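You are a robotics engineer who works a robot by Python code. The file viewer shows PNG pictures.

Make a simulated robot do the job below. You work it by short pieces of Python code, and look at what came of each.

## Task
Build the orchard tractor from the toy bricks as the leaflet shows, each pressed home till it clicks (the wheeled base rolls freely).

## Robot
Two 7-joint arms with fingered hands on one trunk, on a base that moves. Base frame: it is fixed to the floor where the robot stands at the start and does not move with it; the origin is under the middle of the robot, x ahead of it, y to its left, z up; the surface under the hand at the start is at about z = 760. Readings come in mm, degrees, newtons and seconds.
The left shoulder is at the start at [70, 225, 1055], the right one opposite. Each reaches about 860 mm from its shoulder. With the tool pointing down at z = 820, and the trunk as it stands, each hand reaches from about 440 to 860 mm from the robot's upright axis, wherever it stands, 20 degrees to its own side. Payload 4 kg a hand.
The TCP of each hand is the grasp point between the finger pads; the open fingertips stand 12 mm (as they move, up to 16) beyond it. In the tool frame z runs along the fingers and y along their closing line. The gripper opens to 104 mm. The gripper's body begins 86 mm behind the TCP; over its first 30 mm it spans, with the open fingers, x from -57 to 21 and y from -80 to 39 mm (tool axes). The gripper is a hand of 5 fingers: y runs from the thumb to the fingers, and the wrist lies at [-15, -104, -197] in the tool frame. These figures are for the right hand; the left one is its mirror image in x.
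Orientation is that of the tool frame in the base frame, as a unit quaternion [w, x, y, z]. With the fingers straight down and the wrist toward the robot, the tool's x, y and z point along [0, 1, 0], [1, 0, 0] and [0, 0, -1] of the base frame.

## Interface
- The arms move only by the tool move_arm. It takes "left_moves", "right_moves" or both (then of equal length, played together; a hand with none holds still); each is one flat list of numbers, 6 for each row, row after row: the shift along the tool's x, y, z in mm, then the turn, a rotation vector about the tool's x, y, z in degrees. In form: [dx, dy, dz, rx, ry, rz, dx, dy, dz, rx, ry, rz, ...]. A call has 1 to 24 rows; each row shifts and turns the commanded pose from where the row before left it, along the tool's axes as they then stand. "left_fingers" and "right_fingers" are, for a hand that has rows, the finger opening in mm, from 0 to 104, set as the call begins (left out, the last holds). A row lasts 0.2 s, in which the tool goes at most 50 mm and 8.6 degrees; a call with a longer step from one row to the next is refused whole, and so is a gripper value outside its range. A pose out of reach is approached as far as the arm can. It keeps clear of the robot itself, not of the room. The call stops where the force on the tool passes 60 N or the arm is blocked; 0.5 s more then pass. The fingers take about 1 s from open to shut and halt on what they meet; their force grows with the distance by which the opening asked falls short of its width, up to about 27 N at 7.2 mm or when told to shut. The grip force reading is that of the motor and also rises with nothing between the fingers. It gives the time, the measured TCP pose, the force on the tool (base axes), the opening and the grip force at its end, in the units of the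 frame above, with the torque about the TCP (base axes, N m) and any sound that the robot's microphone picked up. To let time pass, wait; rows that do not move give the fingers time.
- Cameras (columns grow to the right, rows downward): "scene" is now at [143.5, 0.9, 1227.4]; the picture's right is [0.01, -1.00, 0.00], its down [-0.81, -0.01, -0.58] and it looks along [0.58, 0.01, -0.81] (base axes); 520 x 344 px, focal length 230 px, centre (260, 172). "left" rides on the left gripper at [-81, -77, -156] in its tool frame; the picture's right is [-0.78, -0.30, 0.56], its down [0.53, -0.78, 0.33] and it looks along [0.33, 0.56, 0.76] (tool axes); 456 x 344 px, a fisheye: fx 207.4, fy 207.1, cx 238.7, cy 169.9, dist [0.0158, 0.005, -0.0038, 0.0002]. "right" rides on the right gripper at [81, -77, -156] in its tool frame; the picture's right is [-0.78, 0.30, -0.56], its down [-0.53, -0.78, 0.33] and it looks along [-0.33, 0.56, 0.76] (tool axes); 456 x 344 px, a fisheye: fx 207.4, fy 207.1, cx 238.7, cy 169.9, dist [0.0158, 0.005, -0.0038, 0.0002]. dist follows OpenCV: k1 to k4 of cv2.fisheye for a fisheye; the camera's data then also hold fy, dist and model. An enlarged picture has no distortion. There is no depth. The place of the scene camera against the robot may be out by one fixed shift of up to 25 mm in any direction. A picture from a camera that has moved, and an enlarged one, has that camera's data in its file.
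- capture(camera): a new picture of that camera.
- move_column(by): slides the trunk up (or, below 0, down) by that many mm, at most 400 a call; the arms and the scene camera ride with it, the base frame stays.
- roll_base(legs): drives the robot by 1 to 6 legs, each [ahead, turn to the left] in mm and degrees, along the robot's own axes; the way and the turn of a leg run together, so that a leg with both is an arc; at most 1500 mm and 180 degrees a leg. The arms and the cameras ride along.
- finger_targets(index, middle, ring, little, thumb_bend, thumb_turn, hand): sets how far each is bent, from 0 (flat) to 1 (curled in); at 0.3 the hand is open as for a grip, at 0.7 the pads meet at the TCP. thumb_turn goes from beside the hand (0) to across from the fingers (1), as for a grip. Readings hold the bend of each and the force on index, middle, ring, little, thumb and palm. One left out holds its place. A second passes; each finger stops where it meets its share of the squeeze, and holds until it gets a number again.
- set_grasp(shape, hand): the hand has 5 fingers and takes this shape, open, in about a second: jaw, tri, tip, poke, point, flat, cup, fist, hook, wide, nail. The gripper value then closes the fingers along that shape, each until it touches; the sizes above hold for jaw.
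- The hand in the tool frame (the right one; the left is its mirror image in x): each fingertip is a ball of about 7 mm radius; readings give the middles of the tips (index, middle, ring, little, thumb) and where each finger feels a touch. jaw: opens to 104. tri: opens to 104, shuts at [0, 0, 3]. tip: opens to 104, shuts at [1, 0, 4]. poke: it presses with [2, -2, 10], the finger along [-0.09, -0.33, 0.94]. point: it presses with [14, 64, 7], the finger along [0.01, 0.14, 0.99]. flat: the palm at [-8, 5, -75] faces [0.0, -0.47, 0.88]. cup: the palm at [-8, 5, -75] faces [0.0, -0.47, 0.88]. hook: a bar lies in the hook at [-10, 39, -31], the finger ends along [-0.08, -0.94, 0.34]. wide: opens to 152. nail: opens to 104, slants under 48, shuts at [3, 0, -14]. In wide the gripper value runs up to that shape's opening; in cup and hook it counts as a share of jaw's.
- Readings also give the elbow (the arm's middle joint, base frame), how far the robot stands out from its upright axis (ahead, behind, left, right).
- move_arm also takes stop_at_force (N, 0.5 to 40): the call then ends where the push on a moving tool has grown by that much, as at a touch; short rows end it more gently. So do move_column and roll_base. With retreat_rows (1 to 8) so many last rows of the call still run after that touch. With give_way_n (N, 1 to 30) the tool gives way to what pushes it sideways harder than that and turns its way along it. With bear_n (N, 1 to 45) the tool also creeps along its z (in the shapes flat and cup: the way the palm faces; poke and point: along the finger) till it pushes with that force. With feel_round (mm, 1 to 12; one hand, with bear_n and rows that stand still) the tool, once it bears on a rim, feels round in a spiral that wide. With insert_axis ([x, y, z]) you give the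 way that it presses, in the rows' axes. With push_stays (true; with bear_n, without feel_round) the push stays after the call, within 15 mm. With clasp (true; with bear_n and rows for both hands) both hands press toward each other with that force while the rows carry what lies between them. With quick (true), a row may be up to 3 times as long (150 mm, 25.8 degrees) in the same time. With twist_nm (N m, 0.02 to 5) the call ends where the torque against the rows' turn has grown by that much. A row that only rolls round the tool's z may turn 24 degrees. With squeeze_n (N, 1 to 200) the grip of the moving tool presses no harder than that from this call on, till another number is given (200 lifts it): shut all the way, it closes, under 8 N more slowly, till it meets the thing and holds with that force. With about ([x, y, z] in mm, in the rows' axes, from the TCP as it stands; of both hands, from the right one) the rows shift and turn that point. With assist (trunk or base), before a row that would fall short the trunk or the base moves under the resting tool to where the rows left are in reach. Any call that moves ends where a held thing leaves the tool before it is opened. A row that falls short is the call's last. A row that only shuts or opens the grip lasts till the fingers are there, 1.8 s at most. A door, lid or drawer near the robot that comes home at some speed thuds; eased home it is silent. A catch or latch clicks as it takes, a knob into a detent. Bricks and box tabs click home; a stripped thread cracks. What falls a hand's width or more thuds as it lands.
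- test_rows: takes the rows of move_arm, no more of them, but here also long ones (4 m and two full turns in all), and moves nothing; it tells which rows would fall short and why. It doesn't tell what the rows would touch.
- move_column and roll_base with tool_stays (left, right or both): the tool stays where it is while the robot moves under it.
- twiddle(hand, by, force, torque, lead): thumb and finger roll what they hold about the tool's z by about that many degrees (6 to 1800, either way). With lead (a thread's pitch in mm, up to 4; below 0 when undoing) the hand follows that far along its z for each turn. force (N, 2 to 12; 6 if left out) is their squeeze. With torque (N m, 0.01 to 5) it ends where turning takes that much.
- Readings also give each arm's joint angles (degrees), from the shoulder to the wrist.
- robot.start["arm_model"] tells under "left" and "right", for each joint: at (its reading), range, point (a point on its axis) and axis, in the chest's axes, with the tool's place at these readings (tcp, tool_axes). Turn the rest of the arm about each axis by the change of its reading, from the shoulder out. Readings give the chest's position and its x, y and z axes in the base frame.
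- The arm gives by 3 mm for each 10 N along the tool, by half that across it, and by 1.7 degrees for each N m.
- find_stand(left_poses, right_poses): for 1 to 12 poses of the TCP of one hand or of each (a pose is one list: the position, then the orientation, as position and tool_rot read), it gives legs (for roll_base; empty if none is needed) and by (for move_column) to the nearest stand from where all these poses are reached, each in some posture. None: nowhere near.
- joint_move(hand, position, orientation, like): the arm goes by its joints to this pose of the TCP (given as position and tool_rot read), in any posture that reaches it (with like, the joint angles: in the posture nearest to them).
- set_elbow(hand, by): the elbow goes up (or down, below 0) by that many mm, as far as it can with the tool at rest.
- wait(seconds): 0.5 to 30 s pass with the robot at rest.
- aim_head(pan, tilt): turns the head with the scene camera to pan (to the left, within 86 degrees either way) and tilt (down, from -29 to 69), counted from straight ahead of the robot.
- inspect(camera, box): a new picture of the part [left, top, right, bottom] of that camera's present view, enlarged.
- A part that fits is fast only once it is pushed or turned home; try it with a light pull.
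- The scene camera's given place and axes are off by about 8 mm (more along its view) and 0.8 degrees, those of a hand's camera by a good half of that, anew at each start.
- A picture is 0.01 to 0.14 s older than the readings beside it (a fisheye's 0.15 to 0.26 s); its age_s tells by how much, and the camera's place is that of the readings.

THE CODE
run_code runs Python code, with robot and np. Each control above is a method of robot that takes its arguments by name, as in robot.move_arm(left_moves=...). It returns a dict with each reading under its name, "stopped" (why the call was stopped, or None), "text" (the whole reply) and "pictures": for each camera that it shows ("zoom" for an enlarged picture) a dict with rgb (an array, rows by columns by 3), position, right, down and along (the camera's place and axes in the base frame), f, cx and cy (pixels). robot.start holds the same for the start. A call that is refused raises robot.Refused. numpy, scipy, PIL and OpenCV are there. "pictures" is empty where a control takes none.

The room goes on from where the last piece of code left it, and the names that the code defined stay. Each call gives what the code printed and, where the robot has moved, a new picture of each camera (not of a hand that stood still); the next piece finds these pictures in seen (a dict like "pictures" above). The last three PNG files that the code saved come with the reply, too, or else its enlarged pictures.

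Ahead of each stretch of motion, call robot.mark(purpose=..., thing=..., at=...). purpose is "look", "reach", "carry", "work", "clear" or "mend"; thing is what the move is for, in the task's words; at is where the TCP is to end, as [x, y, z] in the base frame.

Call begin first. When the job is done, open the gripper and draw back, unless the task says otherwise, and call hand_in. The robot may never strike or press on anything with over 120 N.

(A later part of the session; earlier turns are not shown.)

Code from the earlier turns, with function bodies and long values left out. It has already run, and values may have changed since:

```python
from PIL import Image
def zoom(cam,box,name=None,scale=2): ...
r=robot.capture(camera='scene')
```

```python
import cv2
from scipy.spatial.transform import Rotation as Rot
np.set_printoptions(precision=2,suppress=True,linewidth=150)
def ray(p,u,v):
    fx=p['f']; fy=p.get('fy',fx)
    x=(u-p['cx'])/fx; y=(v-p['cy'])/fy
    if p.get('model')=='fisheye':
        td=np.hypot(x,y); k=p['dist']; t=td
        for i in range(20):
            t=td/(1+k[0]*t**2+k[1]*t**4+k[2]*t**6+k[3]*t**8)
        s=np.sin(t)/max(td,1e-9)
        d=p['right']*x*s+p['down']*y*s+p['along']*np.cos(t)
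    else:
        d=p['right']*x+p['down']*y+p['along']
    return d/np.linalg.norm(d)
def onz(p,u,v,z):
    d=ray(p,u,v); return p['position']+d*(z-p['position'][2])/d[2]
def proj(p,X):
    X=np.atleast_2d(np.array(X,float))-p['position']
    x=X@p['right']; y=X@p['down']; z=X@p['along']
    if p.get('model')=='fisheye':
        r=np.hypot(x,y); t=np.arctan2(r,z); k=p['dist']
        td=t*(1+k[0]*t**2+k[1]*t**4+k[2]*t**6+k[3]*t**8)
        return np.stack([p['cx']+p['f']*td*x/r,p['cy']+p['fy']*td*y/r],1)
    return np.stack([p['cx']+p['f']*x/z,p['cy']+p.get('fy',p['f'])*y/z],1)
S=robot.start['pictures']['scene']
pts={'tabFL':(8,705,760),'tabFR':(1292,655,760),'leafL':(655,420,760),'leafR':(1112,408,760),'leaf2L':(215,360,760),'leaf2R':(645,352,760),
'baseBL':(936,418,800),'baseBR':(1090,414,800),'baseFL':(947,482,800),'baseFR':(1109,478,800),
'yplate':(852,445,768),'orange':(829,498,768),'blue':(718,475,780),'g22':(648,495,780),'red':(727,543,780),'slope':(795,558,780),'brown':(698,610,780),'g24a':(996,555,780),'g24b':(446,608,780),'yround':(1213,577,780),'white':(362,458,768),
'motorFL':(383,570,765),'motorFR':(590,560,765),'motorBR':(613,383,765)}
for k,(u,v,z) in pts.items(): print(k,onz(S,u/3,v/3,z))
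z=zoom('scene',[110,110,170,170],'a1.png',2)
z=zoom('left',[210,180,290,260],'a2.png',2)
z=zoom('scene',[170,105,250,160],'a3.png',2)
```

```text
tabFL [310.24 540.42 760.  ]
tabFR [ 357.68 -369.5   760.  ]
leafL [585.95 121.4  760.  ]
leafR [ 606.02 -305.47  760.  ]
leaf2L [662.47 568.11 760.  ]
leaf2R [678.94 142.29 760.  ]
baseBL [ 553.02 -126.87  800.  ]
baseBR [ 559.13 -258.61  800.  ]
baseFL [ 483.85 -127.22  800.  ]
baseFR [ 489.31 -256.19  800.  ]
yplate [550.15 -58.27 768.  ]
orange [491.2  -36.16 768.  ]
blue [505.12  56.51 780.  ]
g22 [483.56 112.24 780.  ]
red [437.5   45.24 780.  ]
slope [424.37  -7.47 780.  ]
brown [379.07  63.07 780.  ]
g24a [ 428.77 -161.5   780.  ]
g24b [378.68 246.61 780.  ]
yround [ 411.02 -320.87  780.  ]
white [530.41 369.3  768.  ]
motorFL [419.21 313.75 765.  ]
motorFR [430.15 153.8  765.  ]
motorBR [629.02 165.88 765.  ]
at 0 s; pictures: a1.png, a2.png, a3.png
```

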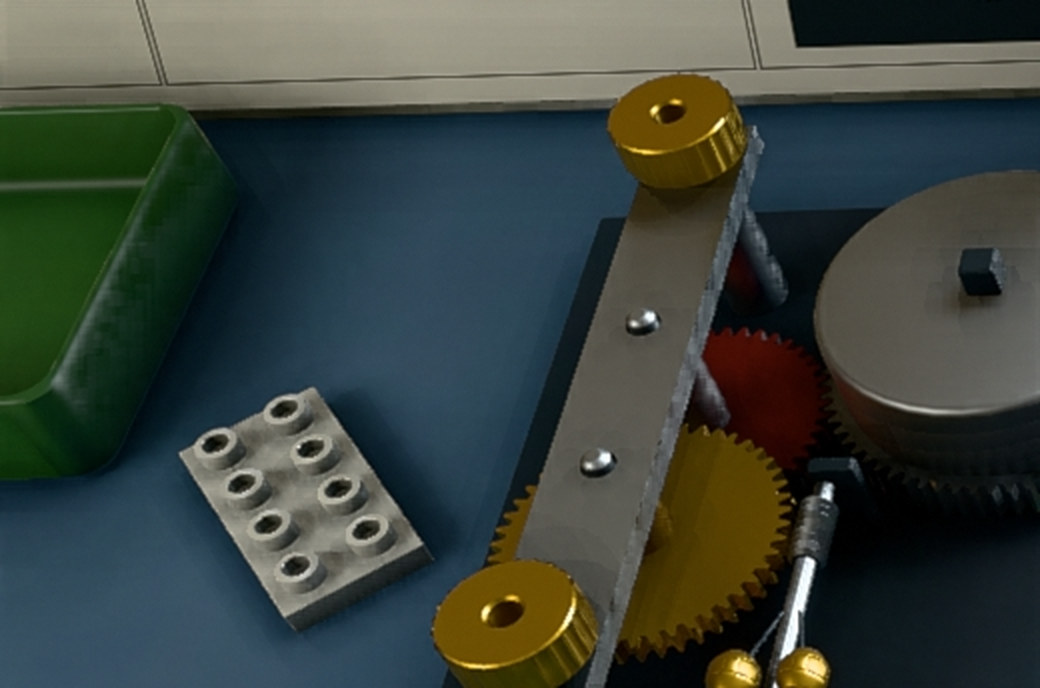

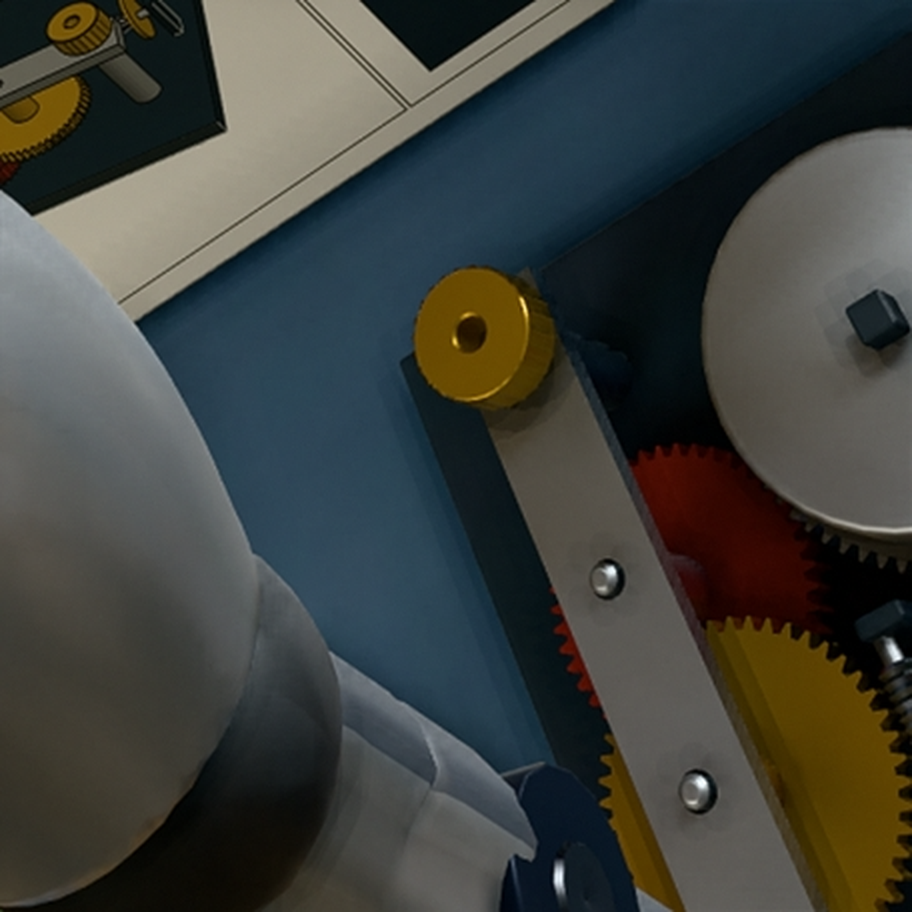

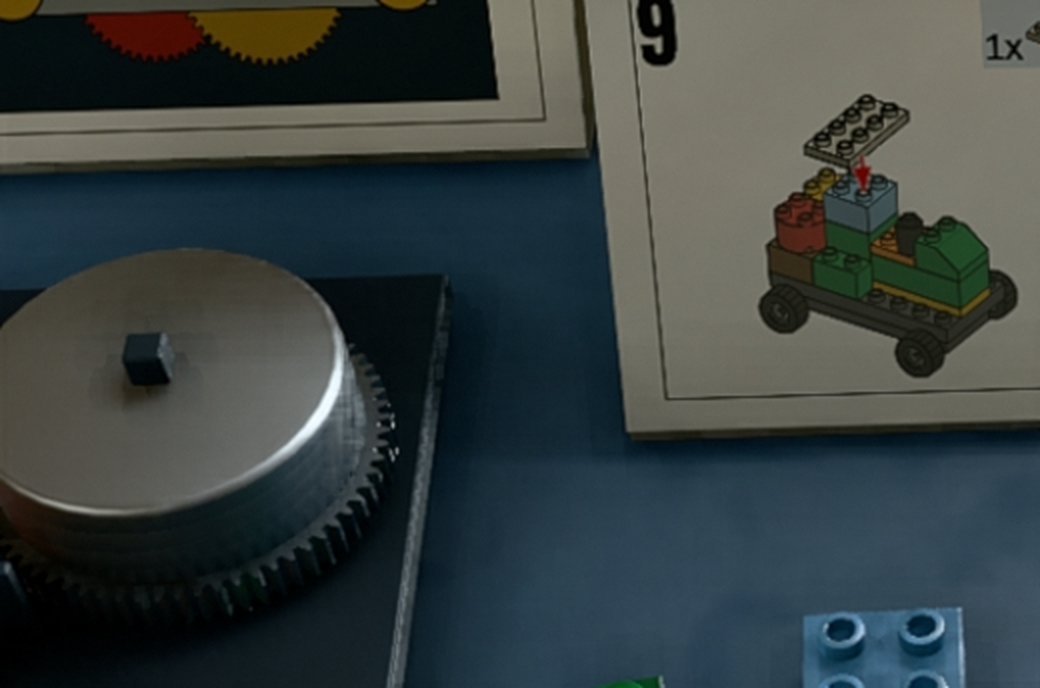

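```python
z=zoom('right',[85,150,185,250],'a1.png',2)
z=zoom('scene',[370,40,520,160],'a2.png',2)
z=zoom('scene',[300,128,380,178],'a3.png',2)
```

```text
at 0 s; pictures: a1.png, a2.png, a3.png
```

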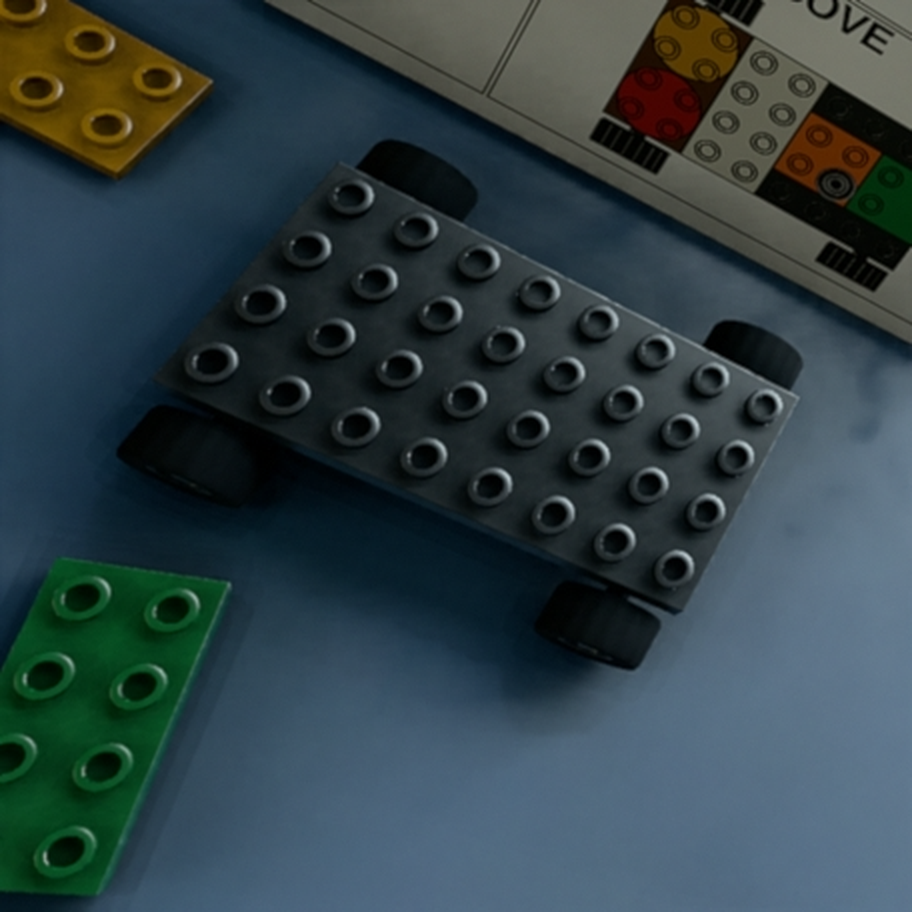

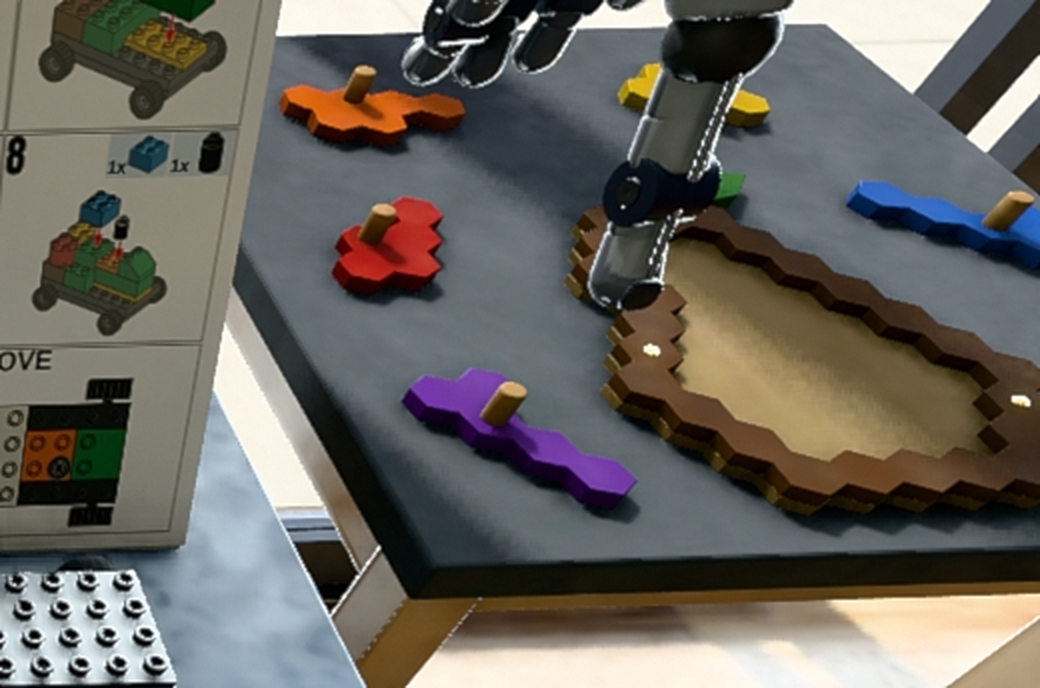

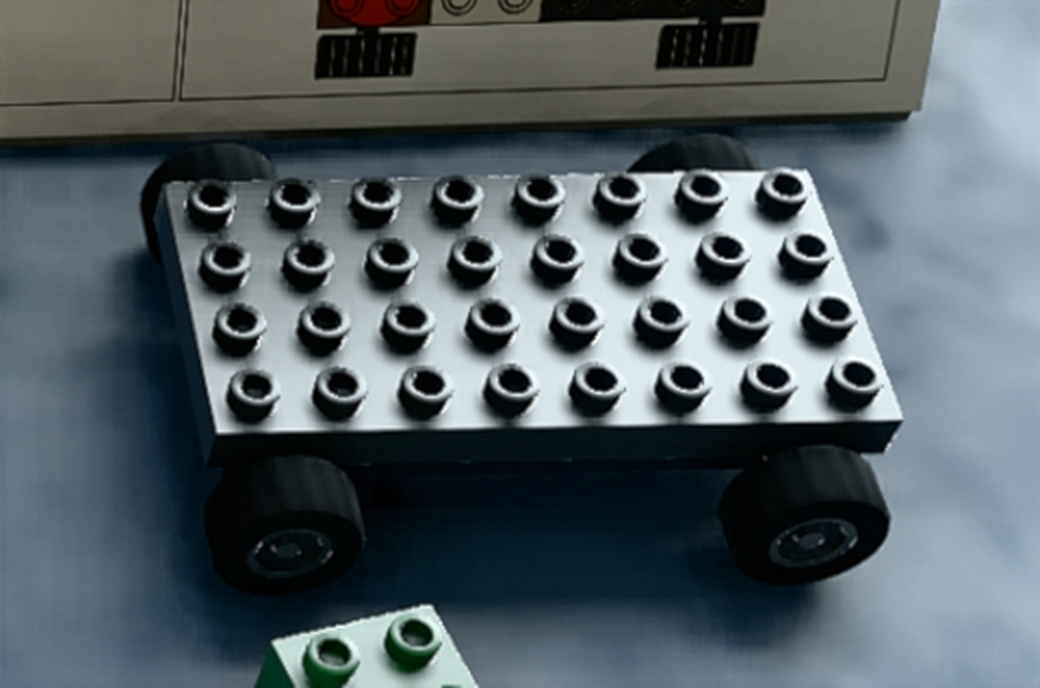

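```python
def stitch(cam,box,sc=3,tile=(104,69)):
    x0,y0,x1,y1=box
    W=int((x1-x0)*sc);H=int((y1-y0)*sc)
    out=np.zeros((H,W,3),np.uint8)
    for ty in range(y0,y1,tile[1]-4):
        for tx in range(x0,x1,tile[0]-4):
            a=min(tx,520-tile[0]); b=min(ty,344-tile[1])
            p=zoom(cam,[a,b,a+tile[0],b+tile[1]])
            k=p['f']/230.
            # map
            ox=260-p['cx']/k; oy=172-p['cy']/k
            M=np.array([[sc/k,0,(ox-x0)*sc],[0,sc/k,(oy-y0)*sc]])
            w=cv2.warpAffine(p['rgb'],M,(W,H),flags=cv2.INTER_AREA)
            m=cv2.warpAffine(np.ones(p['rgb'].shape[:2],np.uint8),M,(W,H),flags=cv2.INTER_NEAREST)
            m=cv2.erode(m,np.ones((3,3),np.uint8))>0
            out[m]=w[m]
    return out
o=stitch('scene',[0,95,440,250],3.6)
Image.fromarray((255*(o/255.)**0.7).astype(np.uint8)).save('a1.png')
o=stitch('scene',[0,200,520,344],3)
Image.fromarray(o).save('a2.png')
z=zoom('scene',[45,112,120,160],'a3.png',2)
```

```text
at 0 s; pictures: a1.png, a2.png, a3.png
```

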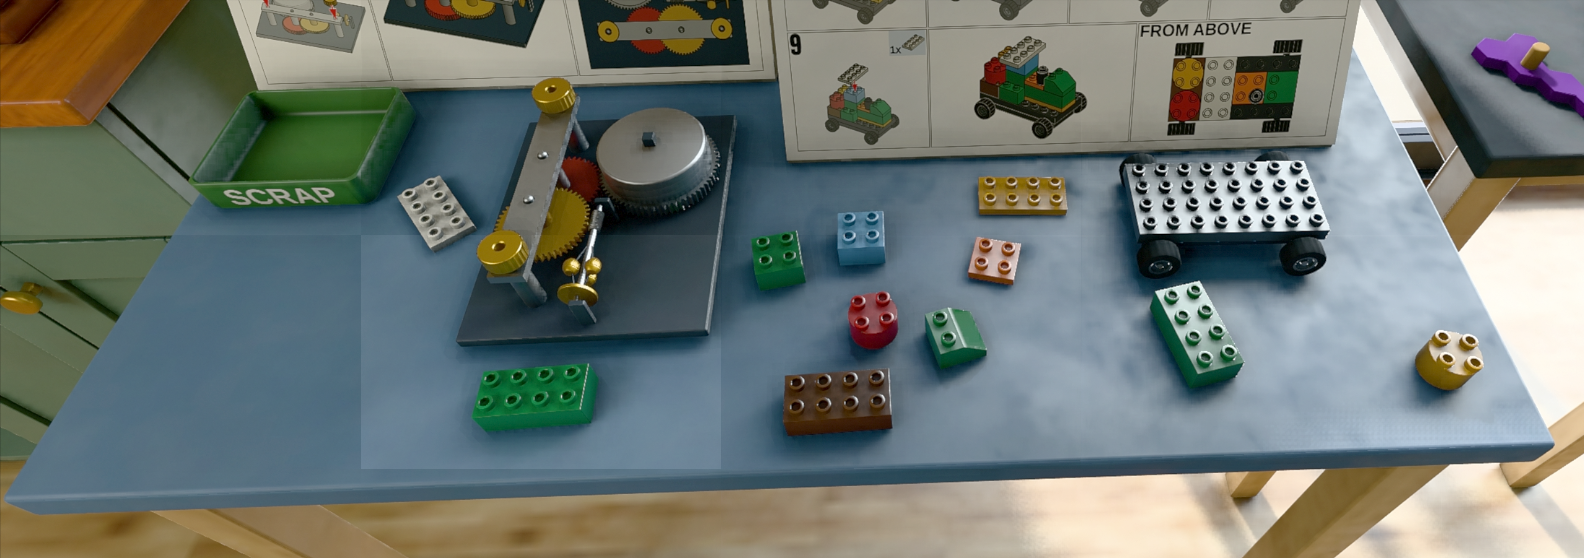

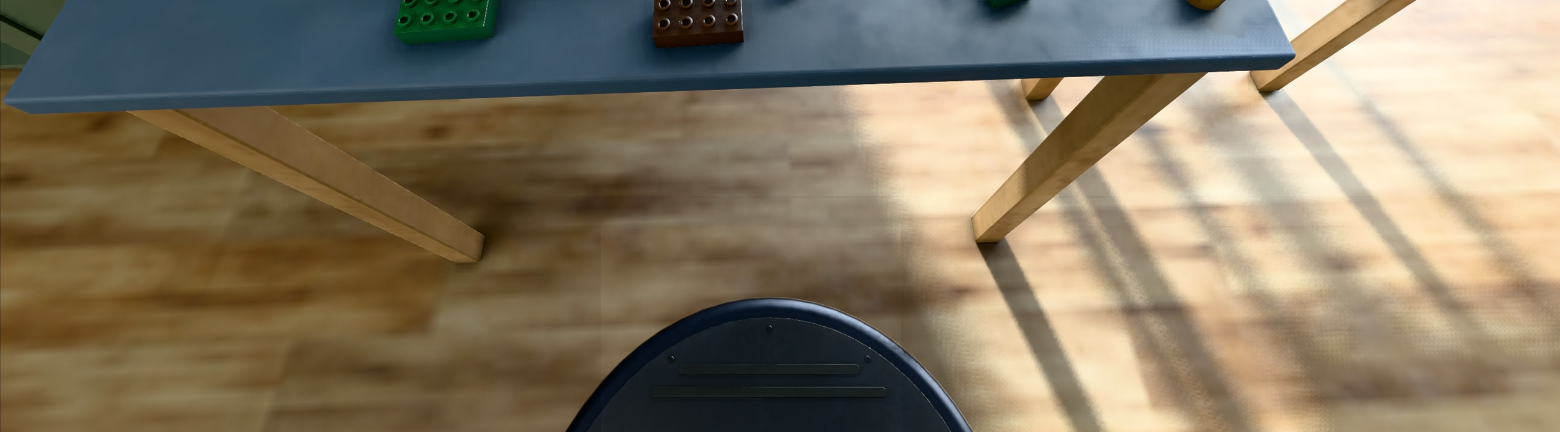

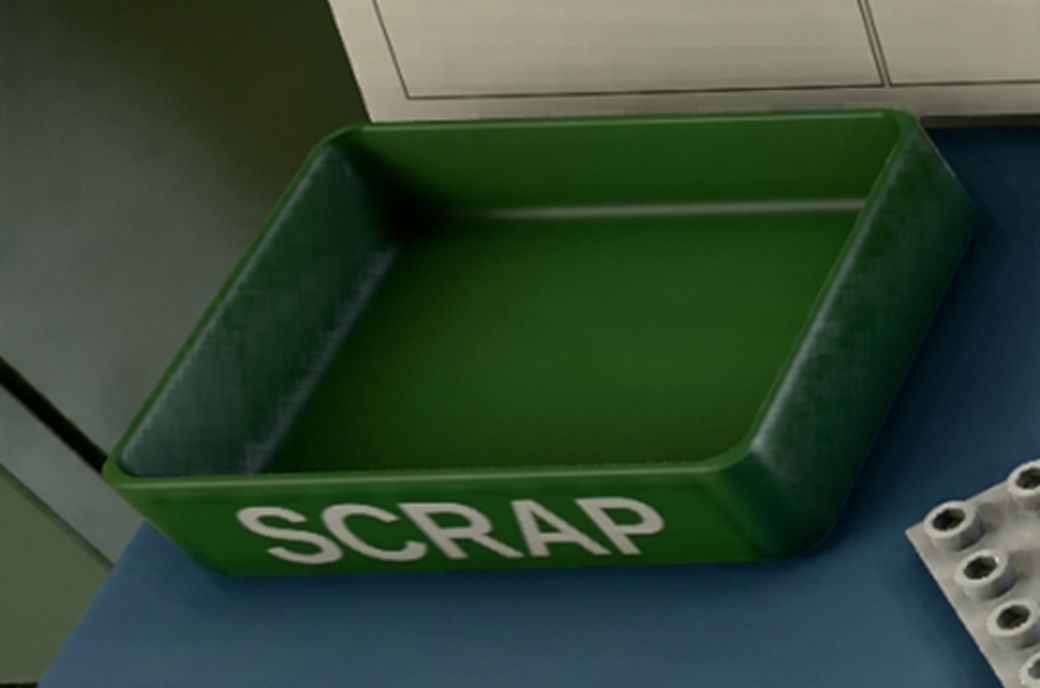

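```python
robot.mark(purpose='look',thing='black round brick',at=[517.7,-304.6,1012.2])
r=robot.aim_head(pan=55,tilt=38)
r=robot.capture(camera='scene'); PL=r['pictures']['scene']
Image.fromarray(PL['rgb']).resize((1560,1032),Image.LANCZOS).save('a1.png')
```

```text
at 2 s; pictures: scene, a1.png
```

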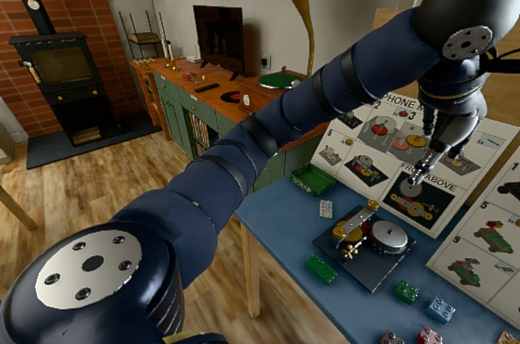

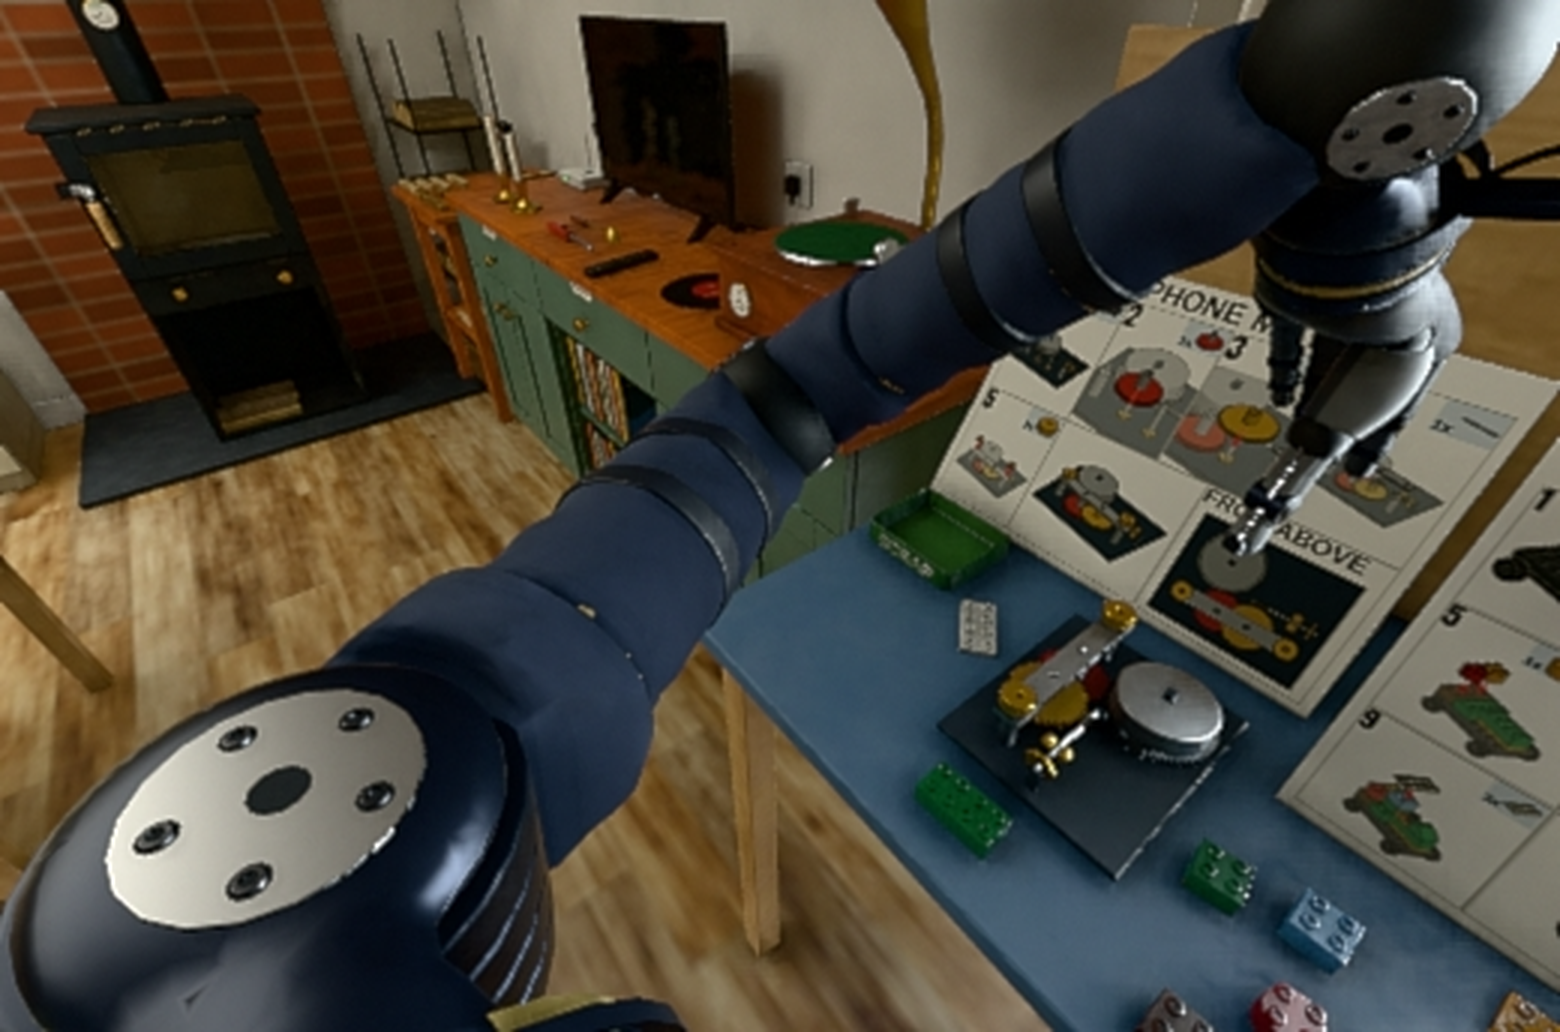

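```python
print({a:b for a,b in PL.items() if a!='rgb'})
z=zoom('scene',[130,45,280,125],'a1.png',2)
z=zoom('scene',[400,170,500,280],'a2.png',2)
r=robot.aim_head(pan=-55,tilt=38)
r=robot.capture(camera='scene'); PR=r['pictures']['scene']
Image.fromarray(PR['rgb']).resize((1560,1032),Image.LANCZOS).save('a3.png')
```

```text
{'position': array([ 115.9,   93.4, 1257.4]), 'right': array([ 0.82, -0.57, -0.  ]), 'down': array([-0.35, -0.5 , -0.79]), 'along': array([ 0.45,  0.65, -0.62]), 'f': 230.0, 'cx': 260.0, 'cy': 172.0, 'age_s': 0.041}
at 4 s; pictures: scene, a1.png, a2.png, a3.png
```

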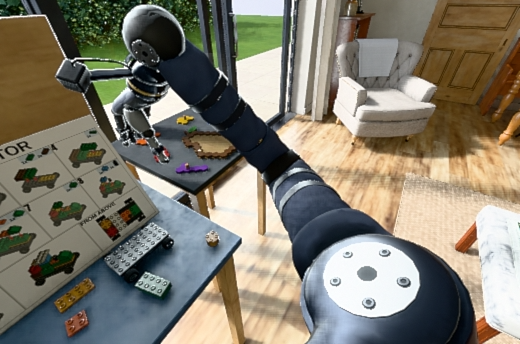

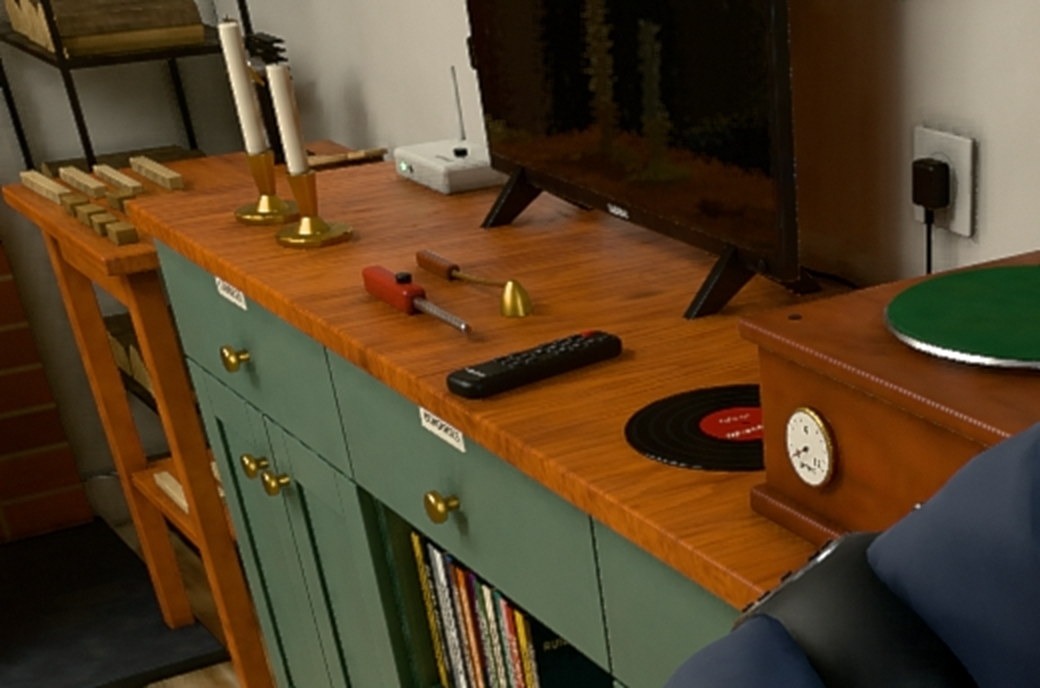

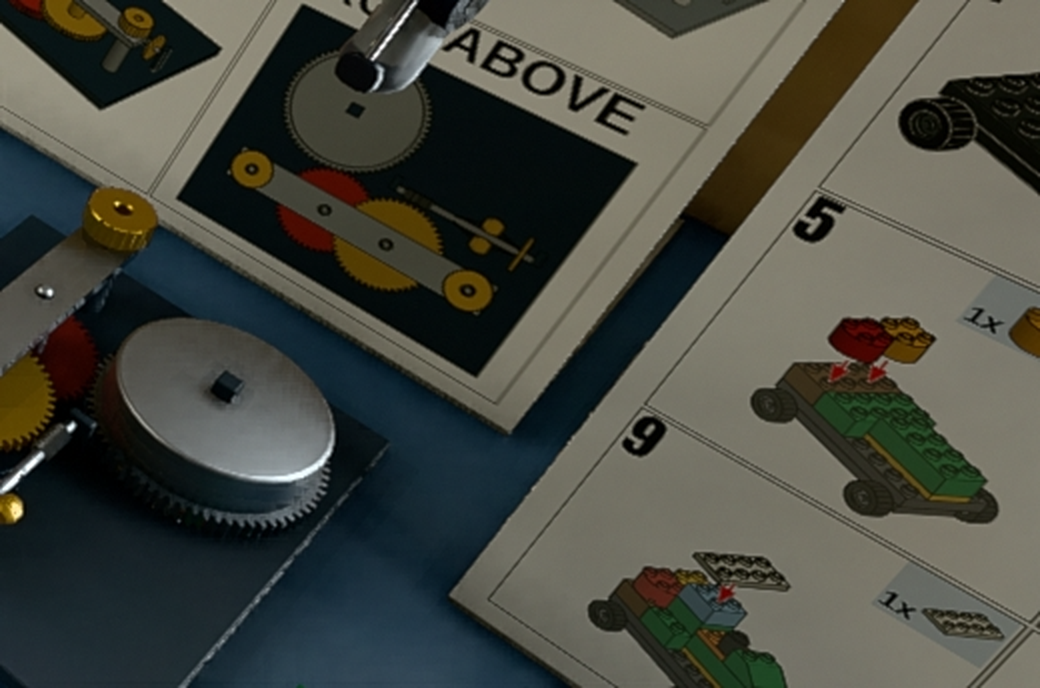

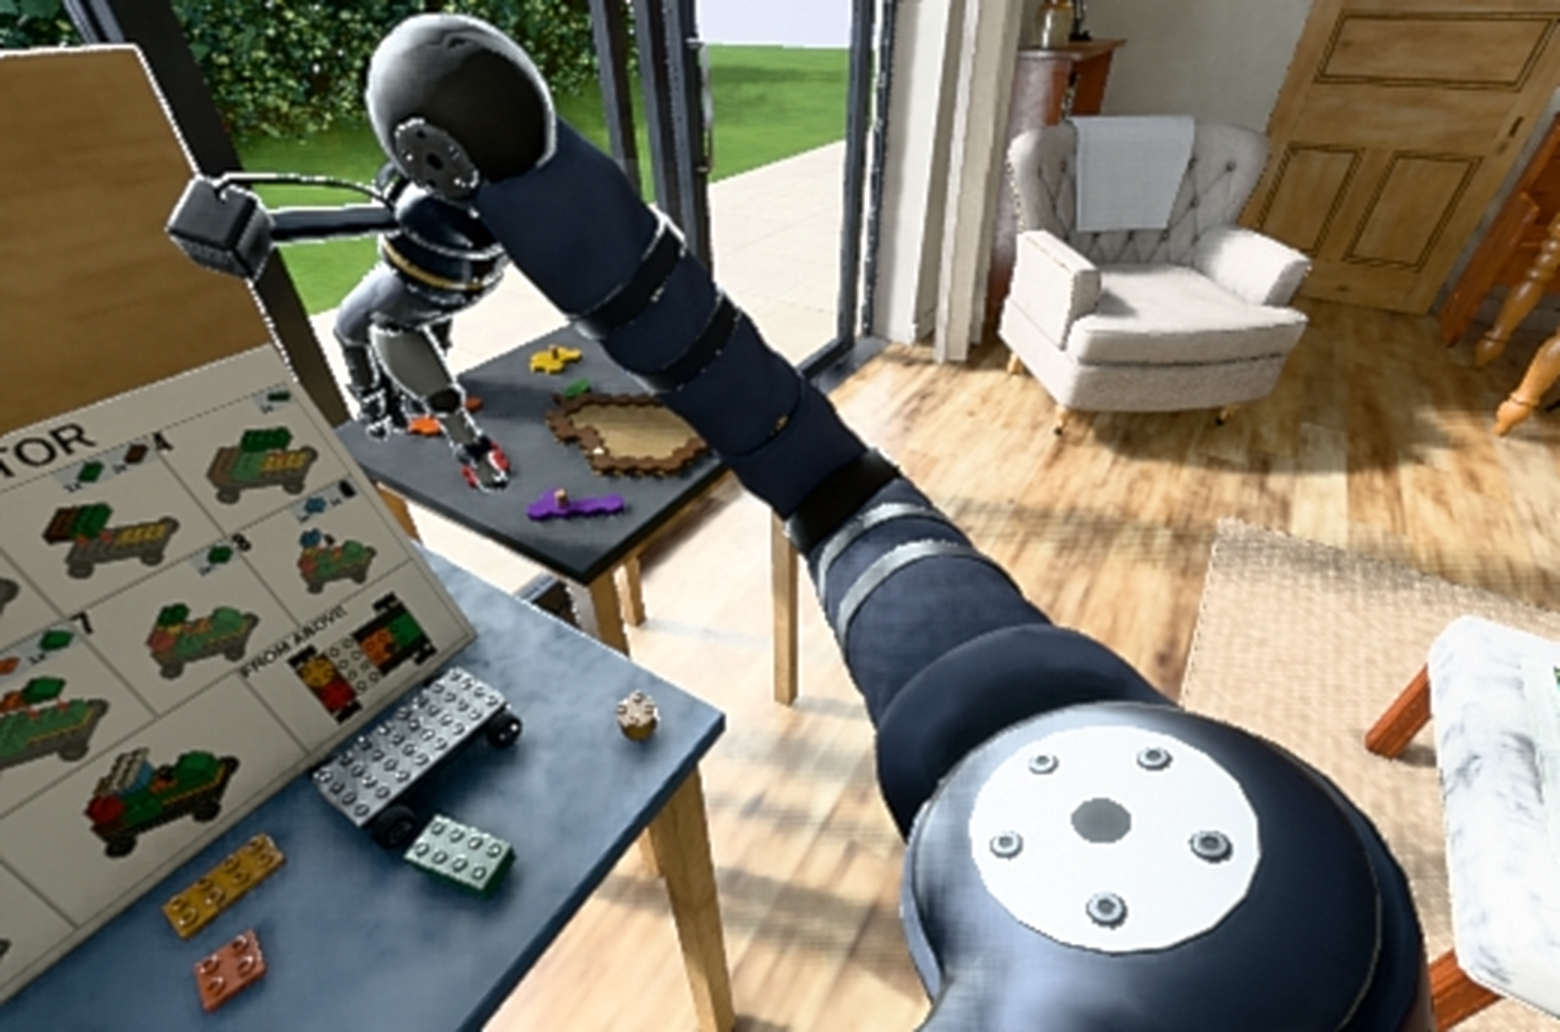

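```python
def tri(obs):
    A=np.zeros((3,3));b=np.zeros(3)
    for p,u,v in obs:
        d=ray(p,u,v);M=np.eye(3)-np.outer(d,d);A+=M;b+=M@p['position']
    X=np.linalg.solve(A,b)
    return X,[float(np.round(np.linalg.norm(np.cross(X-p['position'],ray(p,u,v))),1)) for p,u,v in obs]
R0=robot.start['pictures']['right'];L0=robot.start['pictures']['left']
print('TR',tri([(S,1180/3,12/3),(PR,272/3,343/3),(R0,290,80)]))
print('BR',tri([(S,1112/3,408/3),(PR,475/3,637/3),(R0,189,193)]))
print('TL',tri([(S,617/3,22/3),(L0,235,62)]))
print('BL',tri([(S,655/3,420/3),(PL,1278/3,798/3),(L0,329,183)]))
print('boardTR',tri([(PR,135/3,45/3),(R0,380,17)]))
print('tabFR',tri([(S,1292/3,655/3),(PR,724/3,714/3),(R0,174,316)]))
print('board foot',onz(PL,1400/3,618/3,760))
z=zoom('scene',[100,95,260,200],'a1.png',2)
z=zoom('scene',[400,160,520,300],'a2.png',2)
print({a:b for a,b in PR.items() if a!='rgb'})
print(robot.start['arm_model'])
```

```text
TR (array([ 798.91, -314.55, 1008.43]), [3.7, 11.9, 12.9])
BR (array([ 614.4 , -306.54,  754.82]), [3.9, 10.9, 7.7])
TL (array([ 665.24,  102.37, 1058.23]), [12.8, 12.8])
BL (array([576.2 , 103.04, 778.  ]), [15.4, 2.8, 18.1])
boardTR (array([ 900.24, -351.89, 1215.61]), [14.1, 14.1])
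tabFR (array([ 364.01, -377.38,  751.85]), [2.4, 10.4, 10.6])
board foot [887.86 130.04 760.  ]
{'position': array([ 115.8,  -93.7, 1257.4]), 'right': array([-0.82, -0.57,  0.  ]), 'down': array([-0.35,  0.5 , -0.79]), 'along': array([ 0.45, -0.65, -0.62]), 'f': 230.0, 'cx': 260.0, 'cy': 172.0, 'age_s': 0.017}
{'left': {'at': [83.19, 35.82, -44.91, 112.8, 61.63, -115.17, 56.47], 'range': [[-66.0, 170.0], [-23.0, 147.0], [-147.0, 147.0], [2.0, 144.0], [-164.0, 164.0], [-115.0, 115.0], [-172.0, 172.0]], 'point': [[69.8, 155.0, 0.1], [69.8, 225.0, 0.1], [149.5, 283.0, -9.4], [345.4, 406.7, -18.5], [378.3, 338.3, 48.3], [408.6, 179.2, 183.3], [441.7, 179.2, 139.4]], 'axis': [[0.0, -1.0, 0.0], [0.1184, 0.0, 0.993], [-0.8051, -0.5853, 0.096], [0.3281, -0.5743, -0.75], [-0.1435, 0.7544, -0.6405], [-0.6656, -0.5525, -0.5017], [-0.6018, -0.0002, 0.7986]], 'slides': [False, False, False, False, False, False, False], 'tcp': [513.0, 164.2, -13.9], 'tool_axes': [[-0.0003, 1.0, 0.0], [1.0, 0.0003, 0.0], [0.0, 0.0, -1.0]]}, 'right': {'at': [62.2, 45.96, -18.64, 112.78, 56.18, -115.11, 32.26], 'range': [[-66.0, 170.0], [-23.0, 147.0], [-147.0, 147.0], [2.0, 144.0], [-164.0, 164.0], [-115.0, 115.0], [-172.0, 172.0]], 'point': [[69.8, -155.0, 0.1], [69.8, -225.0, 0.1], [130.7, -296.1, -32.0], [285.7, -457.7, -92.2], [337.4, -421.3, -13.2], [412.5, -319.4, 155.3], [445.6, -319.4, 111.4]], 'axis': [[0.0, -1.0, 0.0], [-0.4662, 0.0, -0.8847], [0.615, -0.7188, -0.3241], [-0.4535, -0.6587, 0.6003], [0.3565, 0.4833, 0.7996], [0.4262, -0.8457, 0.3211], [0.6016, -0.0002, -0.7988]], 'slides': [False, False, False, False, False, False, False], 'tcp': [516.9, -304.5, -41.9], 'tool_axes': [[0.0003, 1.0, 0.0], [1.0, -0.0003, -0.0002], [-0.0002, 0.0, -1.0]]}}
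at 4 s; pictures: a1.png, a2.png
```

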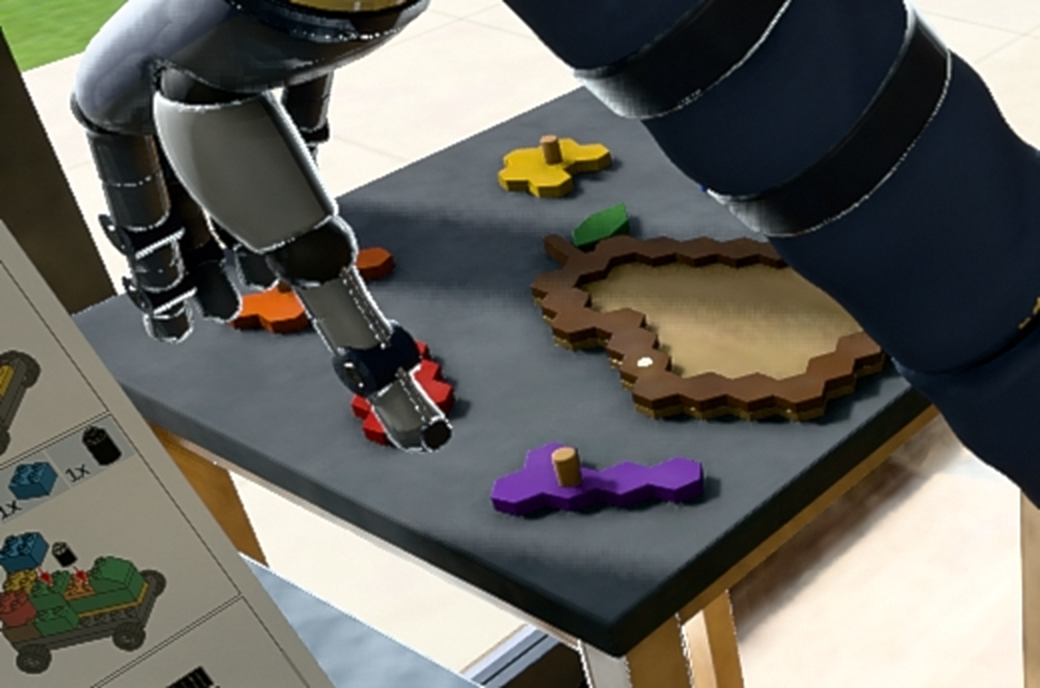

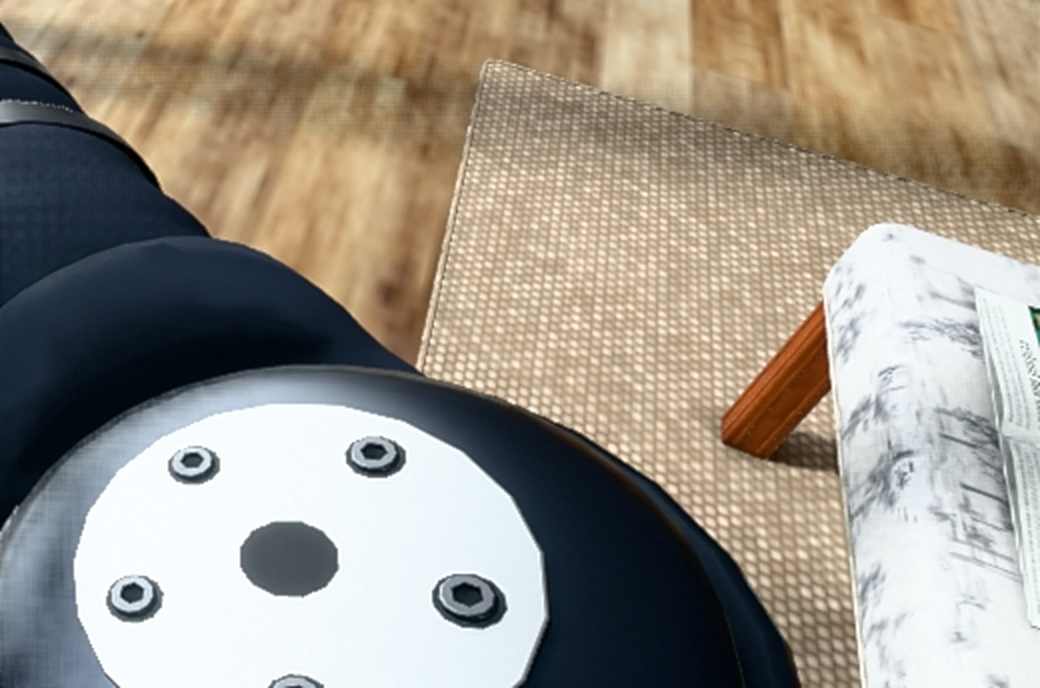

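```python
def q2R(q): return Rot.from_quat([q[1],q[2],q[3],q[0]]).as_matrix()
def R2q(R):
    q=Rot.from_matrix(R).as_quat(); return [float(q[3]),float(q[0]),float(q[1]),float(q[2])]
RN=np.array([[0,1,0],[1,0,0],[0,0,-1.]])
def Rz(a): return Rot.from_euler('z',a,degrees=True).as_matrix()
def RY(yaw): return Rz(yaw)@RN
last=r
def pose(h,r=None):
    r=r or last
    return np.array(r[h+'_position'],float),q2R(r[h+'_tool_rot'])
def longrows(p,R,wps):
    rows=[]
    for p2,R2 in wps:
        p2=np.array(p2,float)
        rows+=list(R.T@(p2-p))+list(Rot.from_matrix(R.T@R2).as_rotvec(degrees=True)); p,R=p2,R2
    return [float(x) for x in rows]
def test(h,wps):
    p,R=pose(h)
    return robot.test_rows(**{h+'_moves':longrows(p,R,wps)})
last=robot.start
for back in (0,110):
  for nm,P,yaw in [('yplate',(550,-58,770),0),('brown+',(379,63,772),90),('brown-',(379,63,772),-90),('g24a',(429,-161,772),15),('g24a-',(429,-161,772),-75),('g24a+',(429,-161,772),105),('yround',(411,-321,772),0),('base',(520,-190,810),0),('base90',(520,-140,830),90),('base-90',(520,-140,830),-90),('g24b',(379,247,772),0),('white',(530,369,770),40)]:
    P=np.array(P,float)+[back,0,0]
    t=test('right',[(P+[0,0,90],RY(yaw)),(P,RY(yaw))])
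    print(back,nm,t['text'][:230].replace('\n',' '))
```

```text
0 yplate every row is in reach right fingertips at the last pose, as now bent (base frame): [[607.0, -52.0, 768.0], [608.0, -69.0, 767.0], [608.0, -86.0, 771.0], [606.0, -101.0, 790.0], [490.0, -58.0, 769.0]]
0 brown+ every row is in reach right fingertips at the last pose, as now bent (base frame): [[372.0, 121.0, 770.0], [389.0, 122.0, 769.0], [406.0, 122.0, 773.0], [421.0, 120.0, 792.0], [378.0, 4.0, 771.0]]
0 brown- right hand would fall short: row 1, 2 (row 1: the arm would meet the robot's body; short by 21.0 mm and 5.0 degrees; another posture of the arm reaches the last pose; with assist the robot looks for a place from which the rows are
0 g24a every row is in reach right fingertips at the last pose, as now bent (base frame): [[483.0, -140.0, 770.0], [488.0, -156.0, 769.0], [493.0, -173.0, 773.0], [495.0, -188.0, 792.0], [371.0, -176.0, 771.0]]
0 g24a- every row is in reach right fingertips at the last pose, as now bent (base frame): [[449.0, -215.0, 770.0], [433.0, -221.0, 769.0], [417.0, -225.0, 773.0], [402.0, -227.0, 792.0], [413.0, -104.0, 771.0]]
0 g24a+ every row is in reach right fingertips at the last pose, as now bent (base frame): [[408.0, -106.0, 770.0], [424.0, -101.0, 769.0], [440.0, -97.0, 773.0], [455.0, -95.0, 792.0], [444.0, -218.0, 771.0]]
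0 yround every row is in reach right fingertips at the last pose, as now bent (base frame): [[468.0, -315.0, 770.0], [469.0, -332.0, 769.0], [469.0, -349.0, 773.0], [467.0, -364.0, 792.0], [351.0, -321.0, 771.0]]
0 base every row is in reach right fingertips at the last pose, as now bent (base frame): [[577.0, -184.0, 808.0], [578.0, -201.0, 807.0], [578.0, -218.0, 811.0], [576.0, -233.0, 830.0], [460.0, -190.0, 809.0]]
0 base90 every row is in reach right fingertips at the last pose, as now bent (base frame): [[513.0, -82.0, 828.0], [530.0, -81.0, 827.0], [547.0, -81.0, 831.0], [562.0, -83.0, 850.0], [519.0, -199.0, 829.0]]
0 base-90 every row is in reach right fingertips at the last pose, as now bent (base frame): [[525.0, -198.0, 828.0], [508.0, -199.0, 827.0], [491.0, -199.0, 831.0], [476.0, -197.0, 850.0], [519.0, -81.0, 829.0]]
0 g24b right hand would fall short: row 1, 2 (row 1: the arm would meet the robot's body; short by 24.0 mm and 0.0 degrees; no clear posture reaches the last pose from here; it does with the tool turned by [11.0, 11.0, 0.0] degrees about
0 white right hand would fall short: row 1, 2 (row 1: the arm would meet the other arm; short by 210.0 mm and 12.0 degrees; no clear posture reaches the last pose from here; with assist the robot looks for a place from which the rows are 
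110 yplate every row is in reach right fingertips at the last pose, as now bent (base frame): [[717.0, -52.0, 768.0], [718.0, -69.0, 767.0], [718.0, -86.0, 771.0], [716.0, -101.0, 790.0], [600.0, -58.0, 769.0]]
110 brown+ every row is in reach right fingertips at the last pose, as now bent (base frame): [[482.0, 121.0, 770.0], [499.0, 122.0, 769.0], [516.0, 122.0, 773.0], [531.0, 120.0, 792.0], [488.0, 4.0, 771.0]]
110 brown- right hand would fall short: row 1, 2 (row 1: the arm would meet the other arm; short by 54.0 mm and 12.0 degrees; another posture of the arm reaches the last pose; with assist the robot looks for a place from which the rows are i
110 g24a every row is in reach right fingertips at the last pose, as now bent (base frame): [[593.0, -140.0, 770.0], [598.0, -156.0, 769.0], [603.0, -173.0, 773.0], [605.0, -188.0, 792.0], [481.0, -176.0, 771.0]]
110 g24a- every row is in reach right fingertips at the last pose, as now bent (base frame): [[559.0, -215.0, 770.0], [543.0, -221.0, 769.0], [527.0, -225.0, 773.0], [512.0, -227.0, 792.0], [523.0, -104.0, 771.0]]
110 g24a+ every row is in reach right fingertips at the last pose, as now bent (base frame): [[518.0, -106.0, 770.0], [534.0, -101.0, 769.0], [550.0, -97.0, 773.0], [565.0, -95.0, 792.0], [554.0, -218.0, 771.0]]
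110 yround every row is in reach right fingertips at the last pose, as now bent (base frame): [[578.0, -315.0, 770.0], [579.0, -332.0, 769.0], [579.0, -349.0, 773.0], [577.0, -364.0, 792.0], [461.0, -321.0, 771.0]]
110 base every row is in reach right fingertips at the last pose, as now bent (base frame): [[687.0, -184.0, 808.0], [688.0, -201.0, 807.0], [688.0, -218.0, 811.0], [686.0, -233.0, 830.0], [570.0, -190.0, 809.0]]
110 base90 every row is in reach right fingertips at the last pose, as now bent (base frame): [[623.0, -82.0, 828.0], [640.0, -81.0, 827.0], [657.0, -81.0, 831.0], [672.0, -83.0, 850.0], [629.0, -199.0, 829.0]]
110 base-90 every row is in reach right fingertips at the last pose, as now bent (base frame): [[635.0, -198.0, 828.0], [618.0, -199.0, 827.0], [601.0, -199.0, 831.0], [586.0, -197.0, 850.0], [629.0, -81.0, 829.0]]
110 g24b right hand would fall short: row 1, 2 (row 1: the arm would meet the robot's body; short by 9.0 mm and 0.0 degrees; no clear posture reaches the last pose from here; it does with the tool turned by [11.0, 11.0, 0.0] degrees about 
110 white right hand would fall short: row 1, 2 (row 1: the arm would meet the other arm; short by 215.0 mm and 13.0 degrees; no clear posture reaches the last pose from here; with assist the robot looks for a place from which the rows are
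at 4 s; pictures: scene
```

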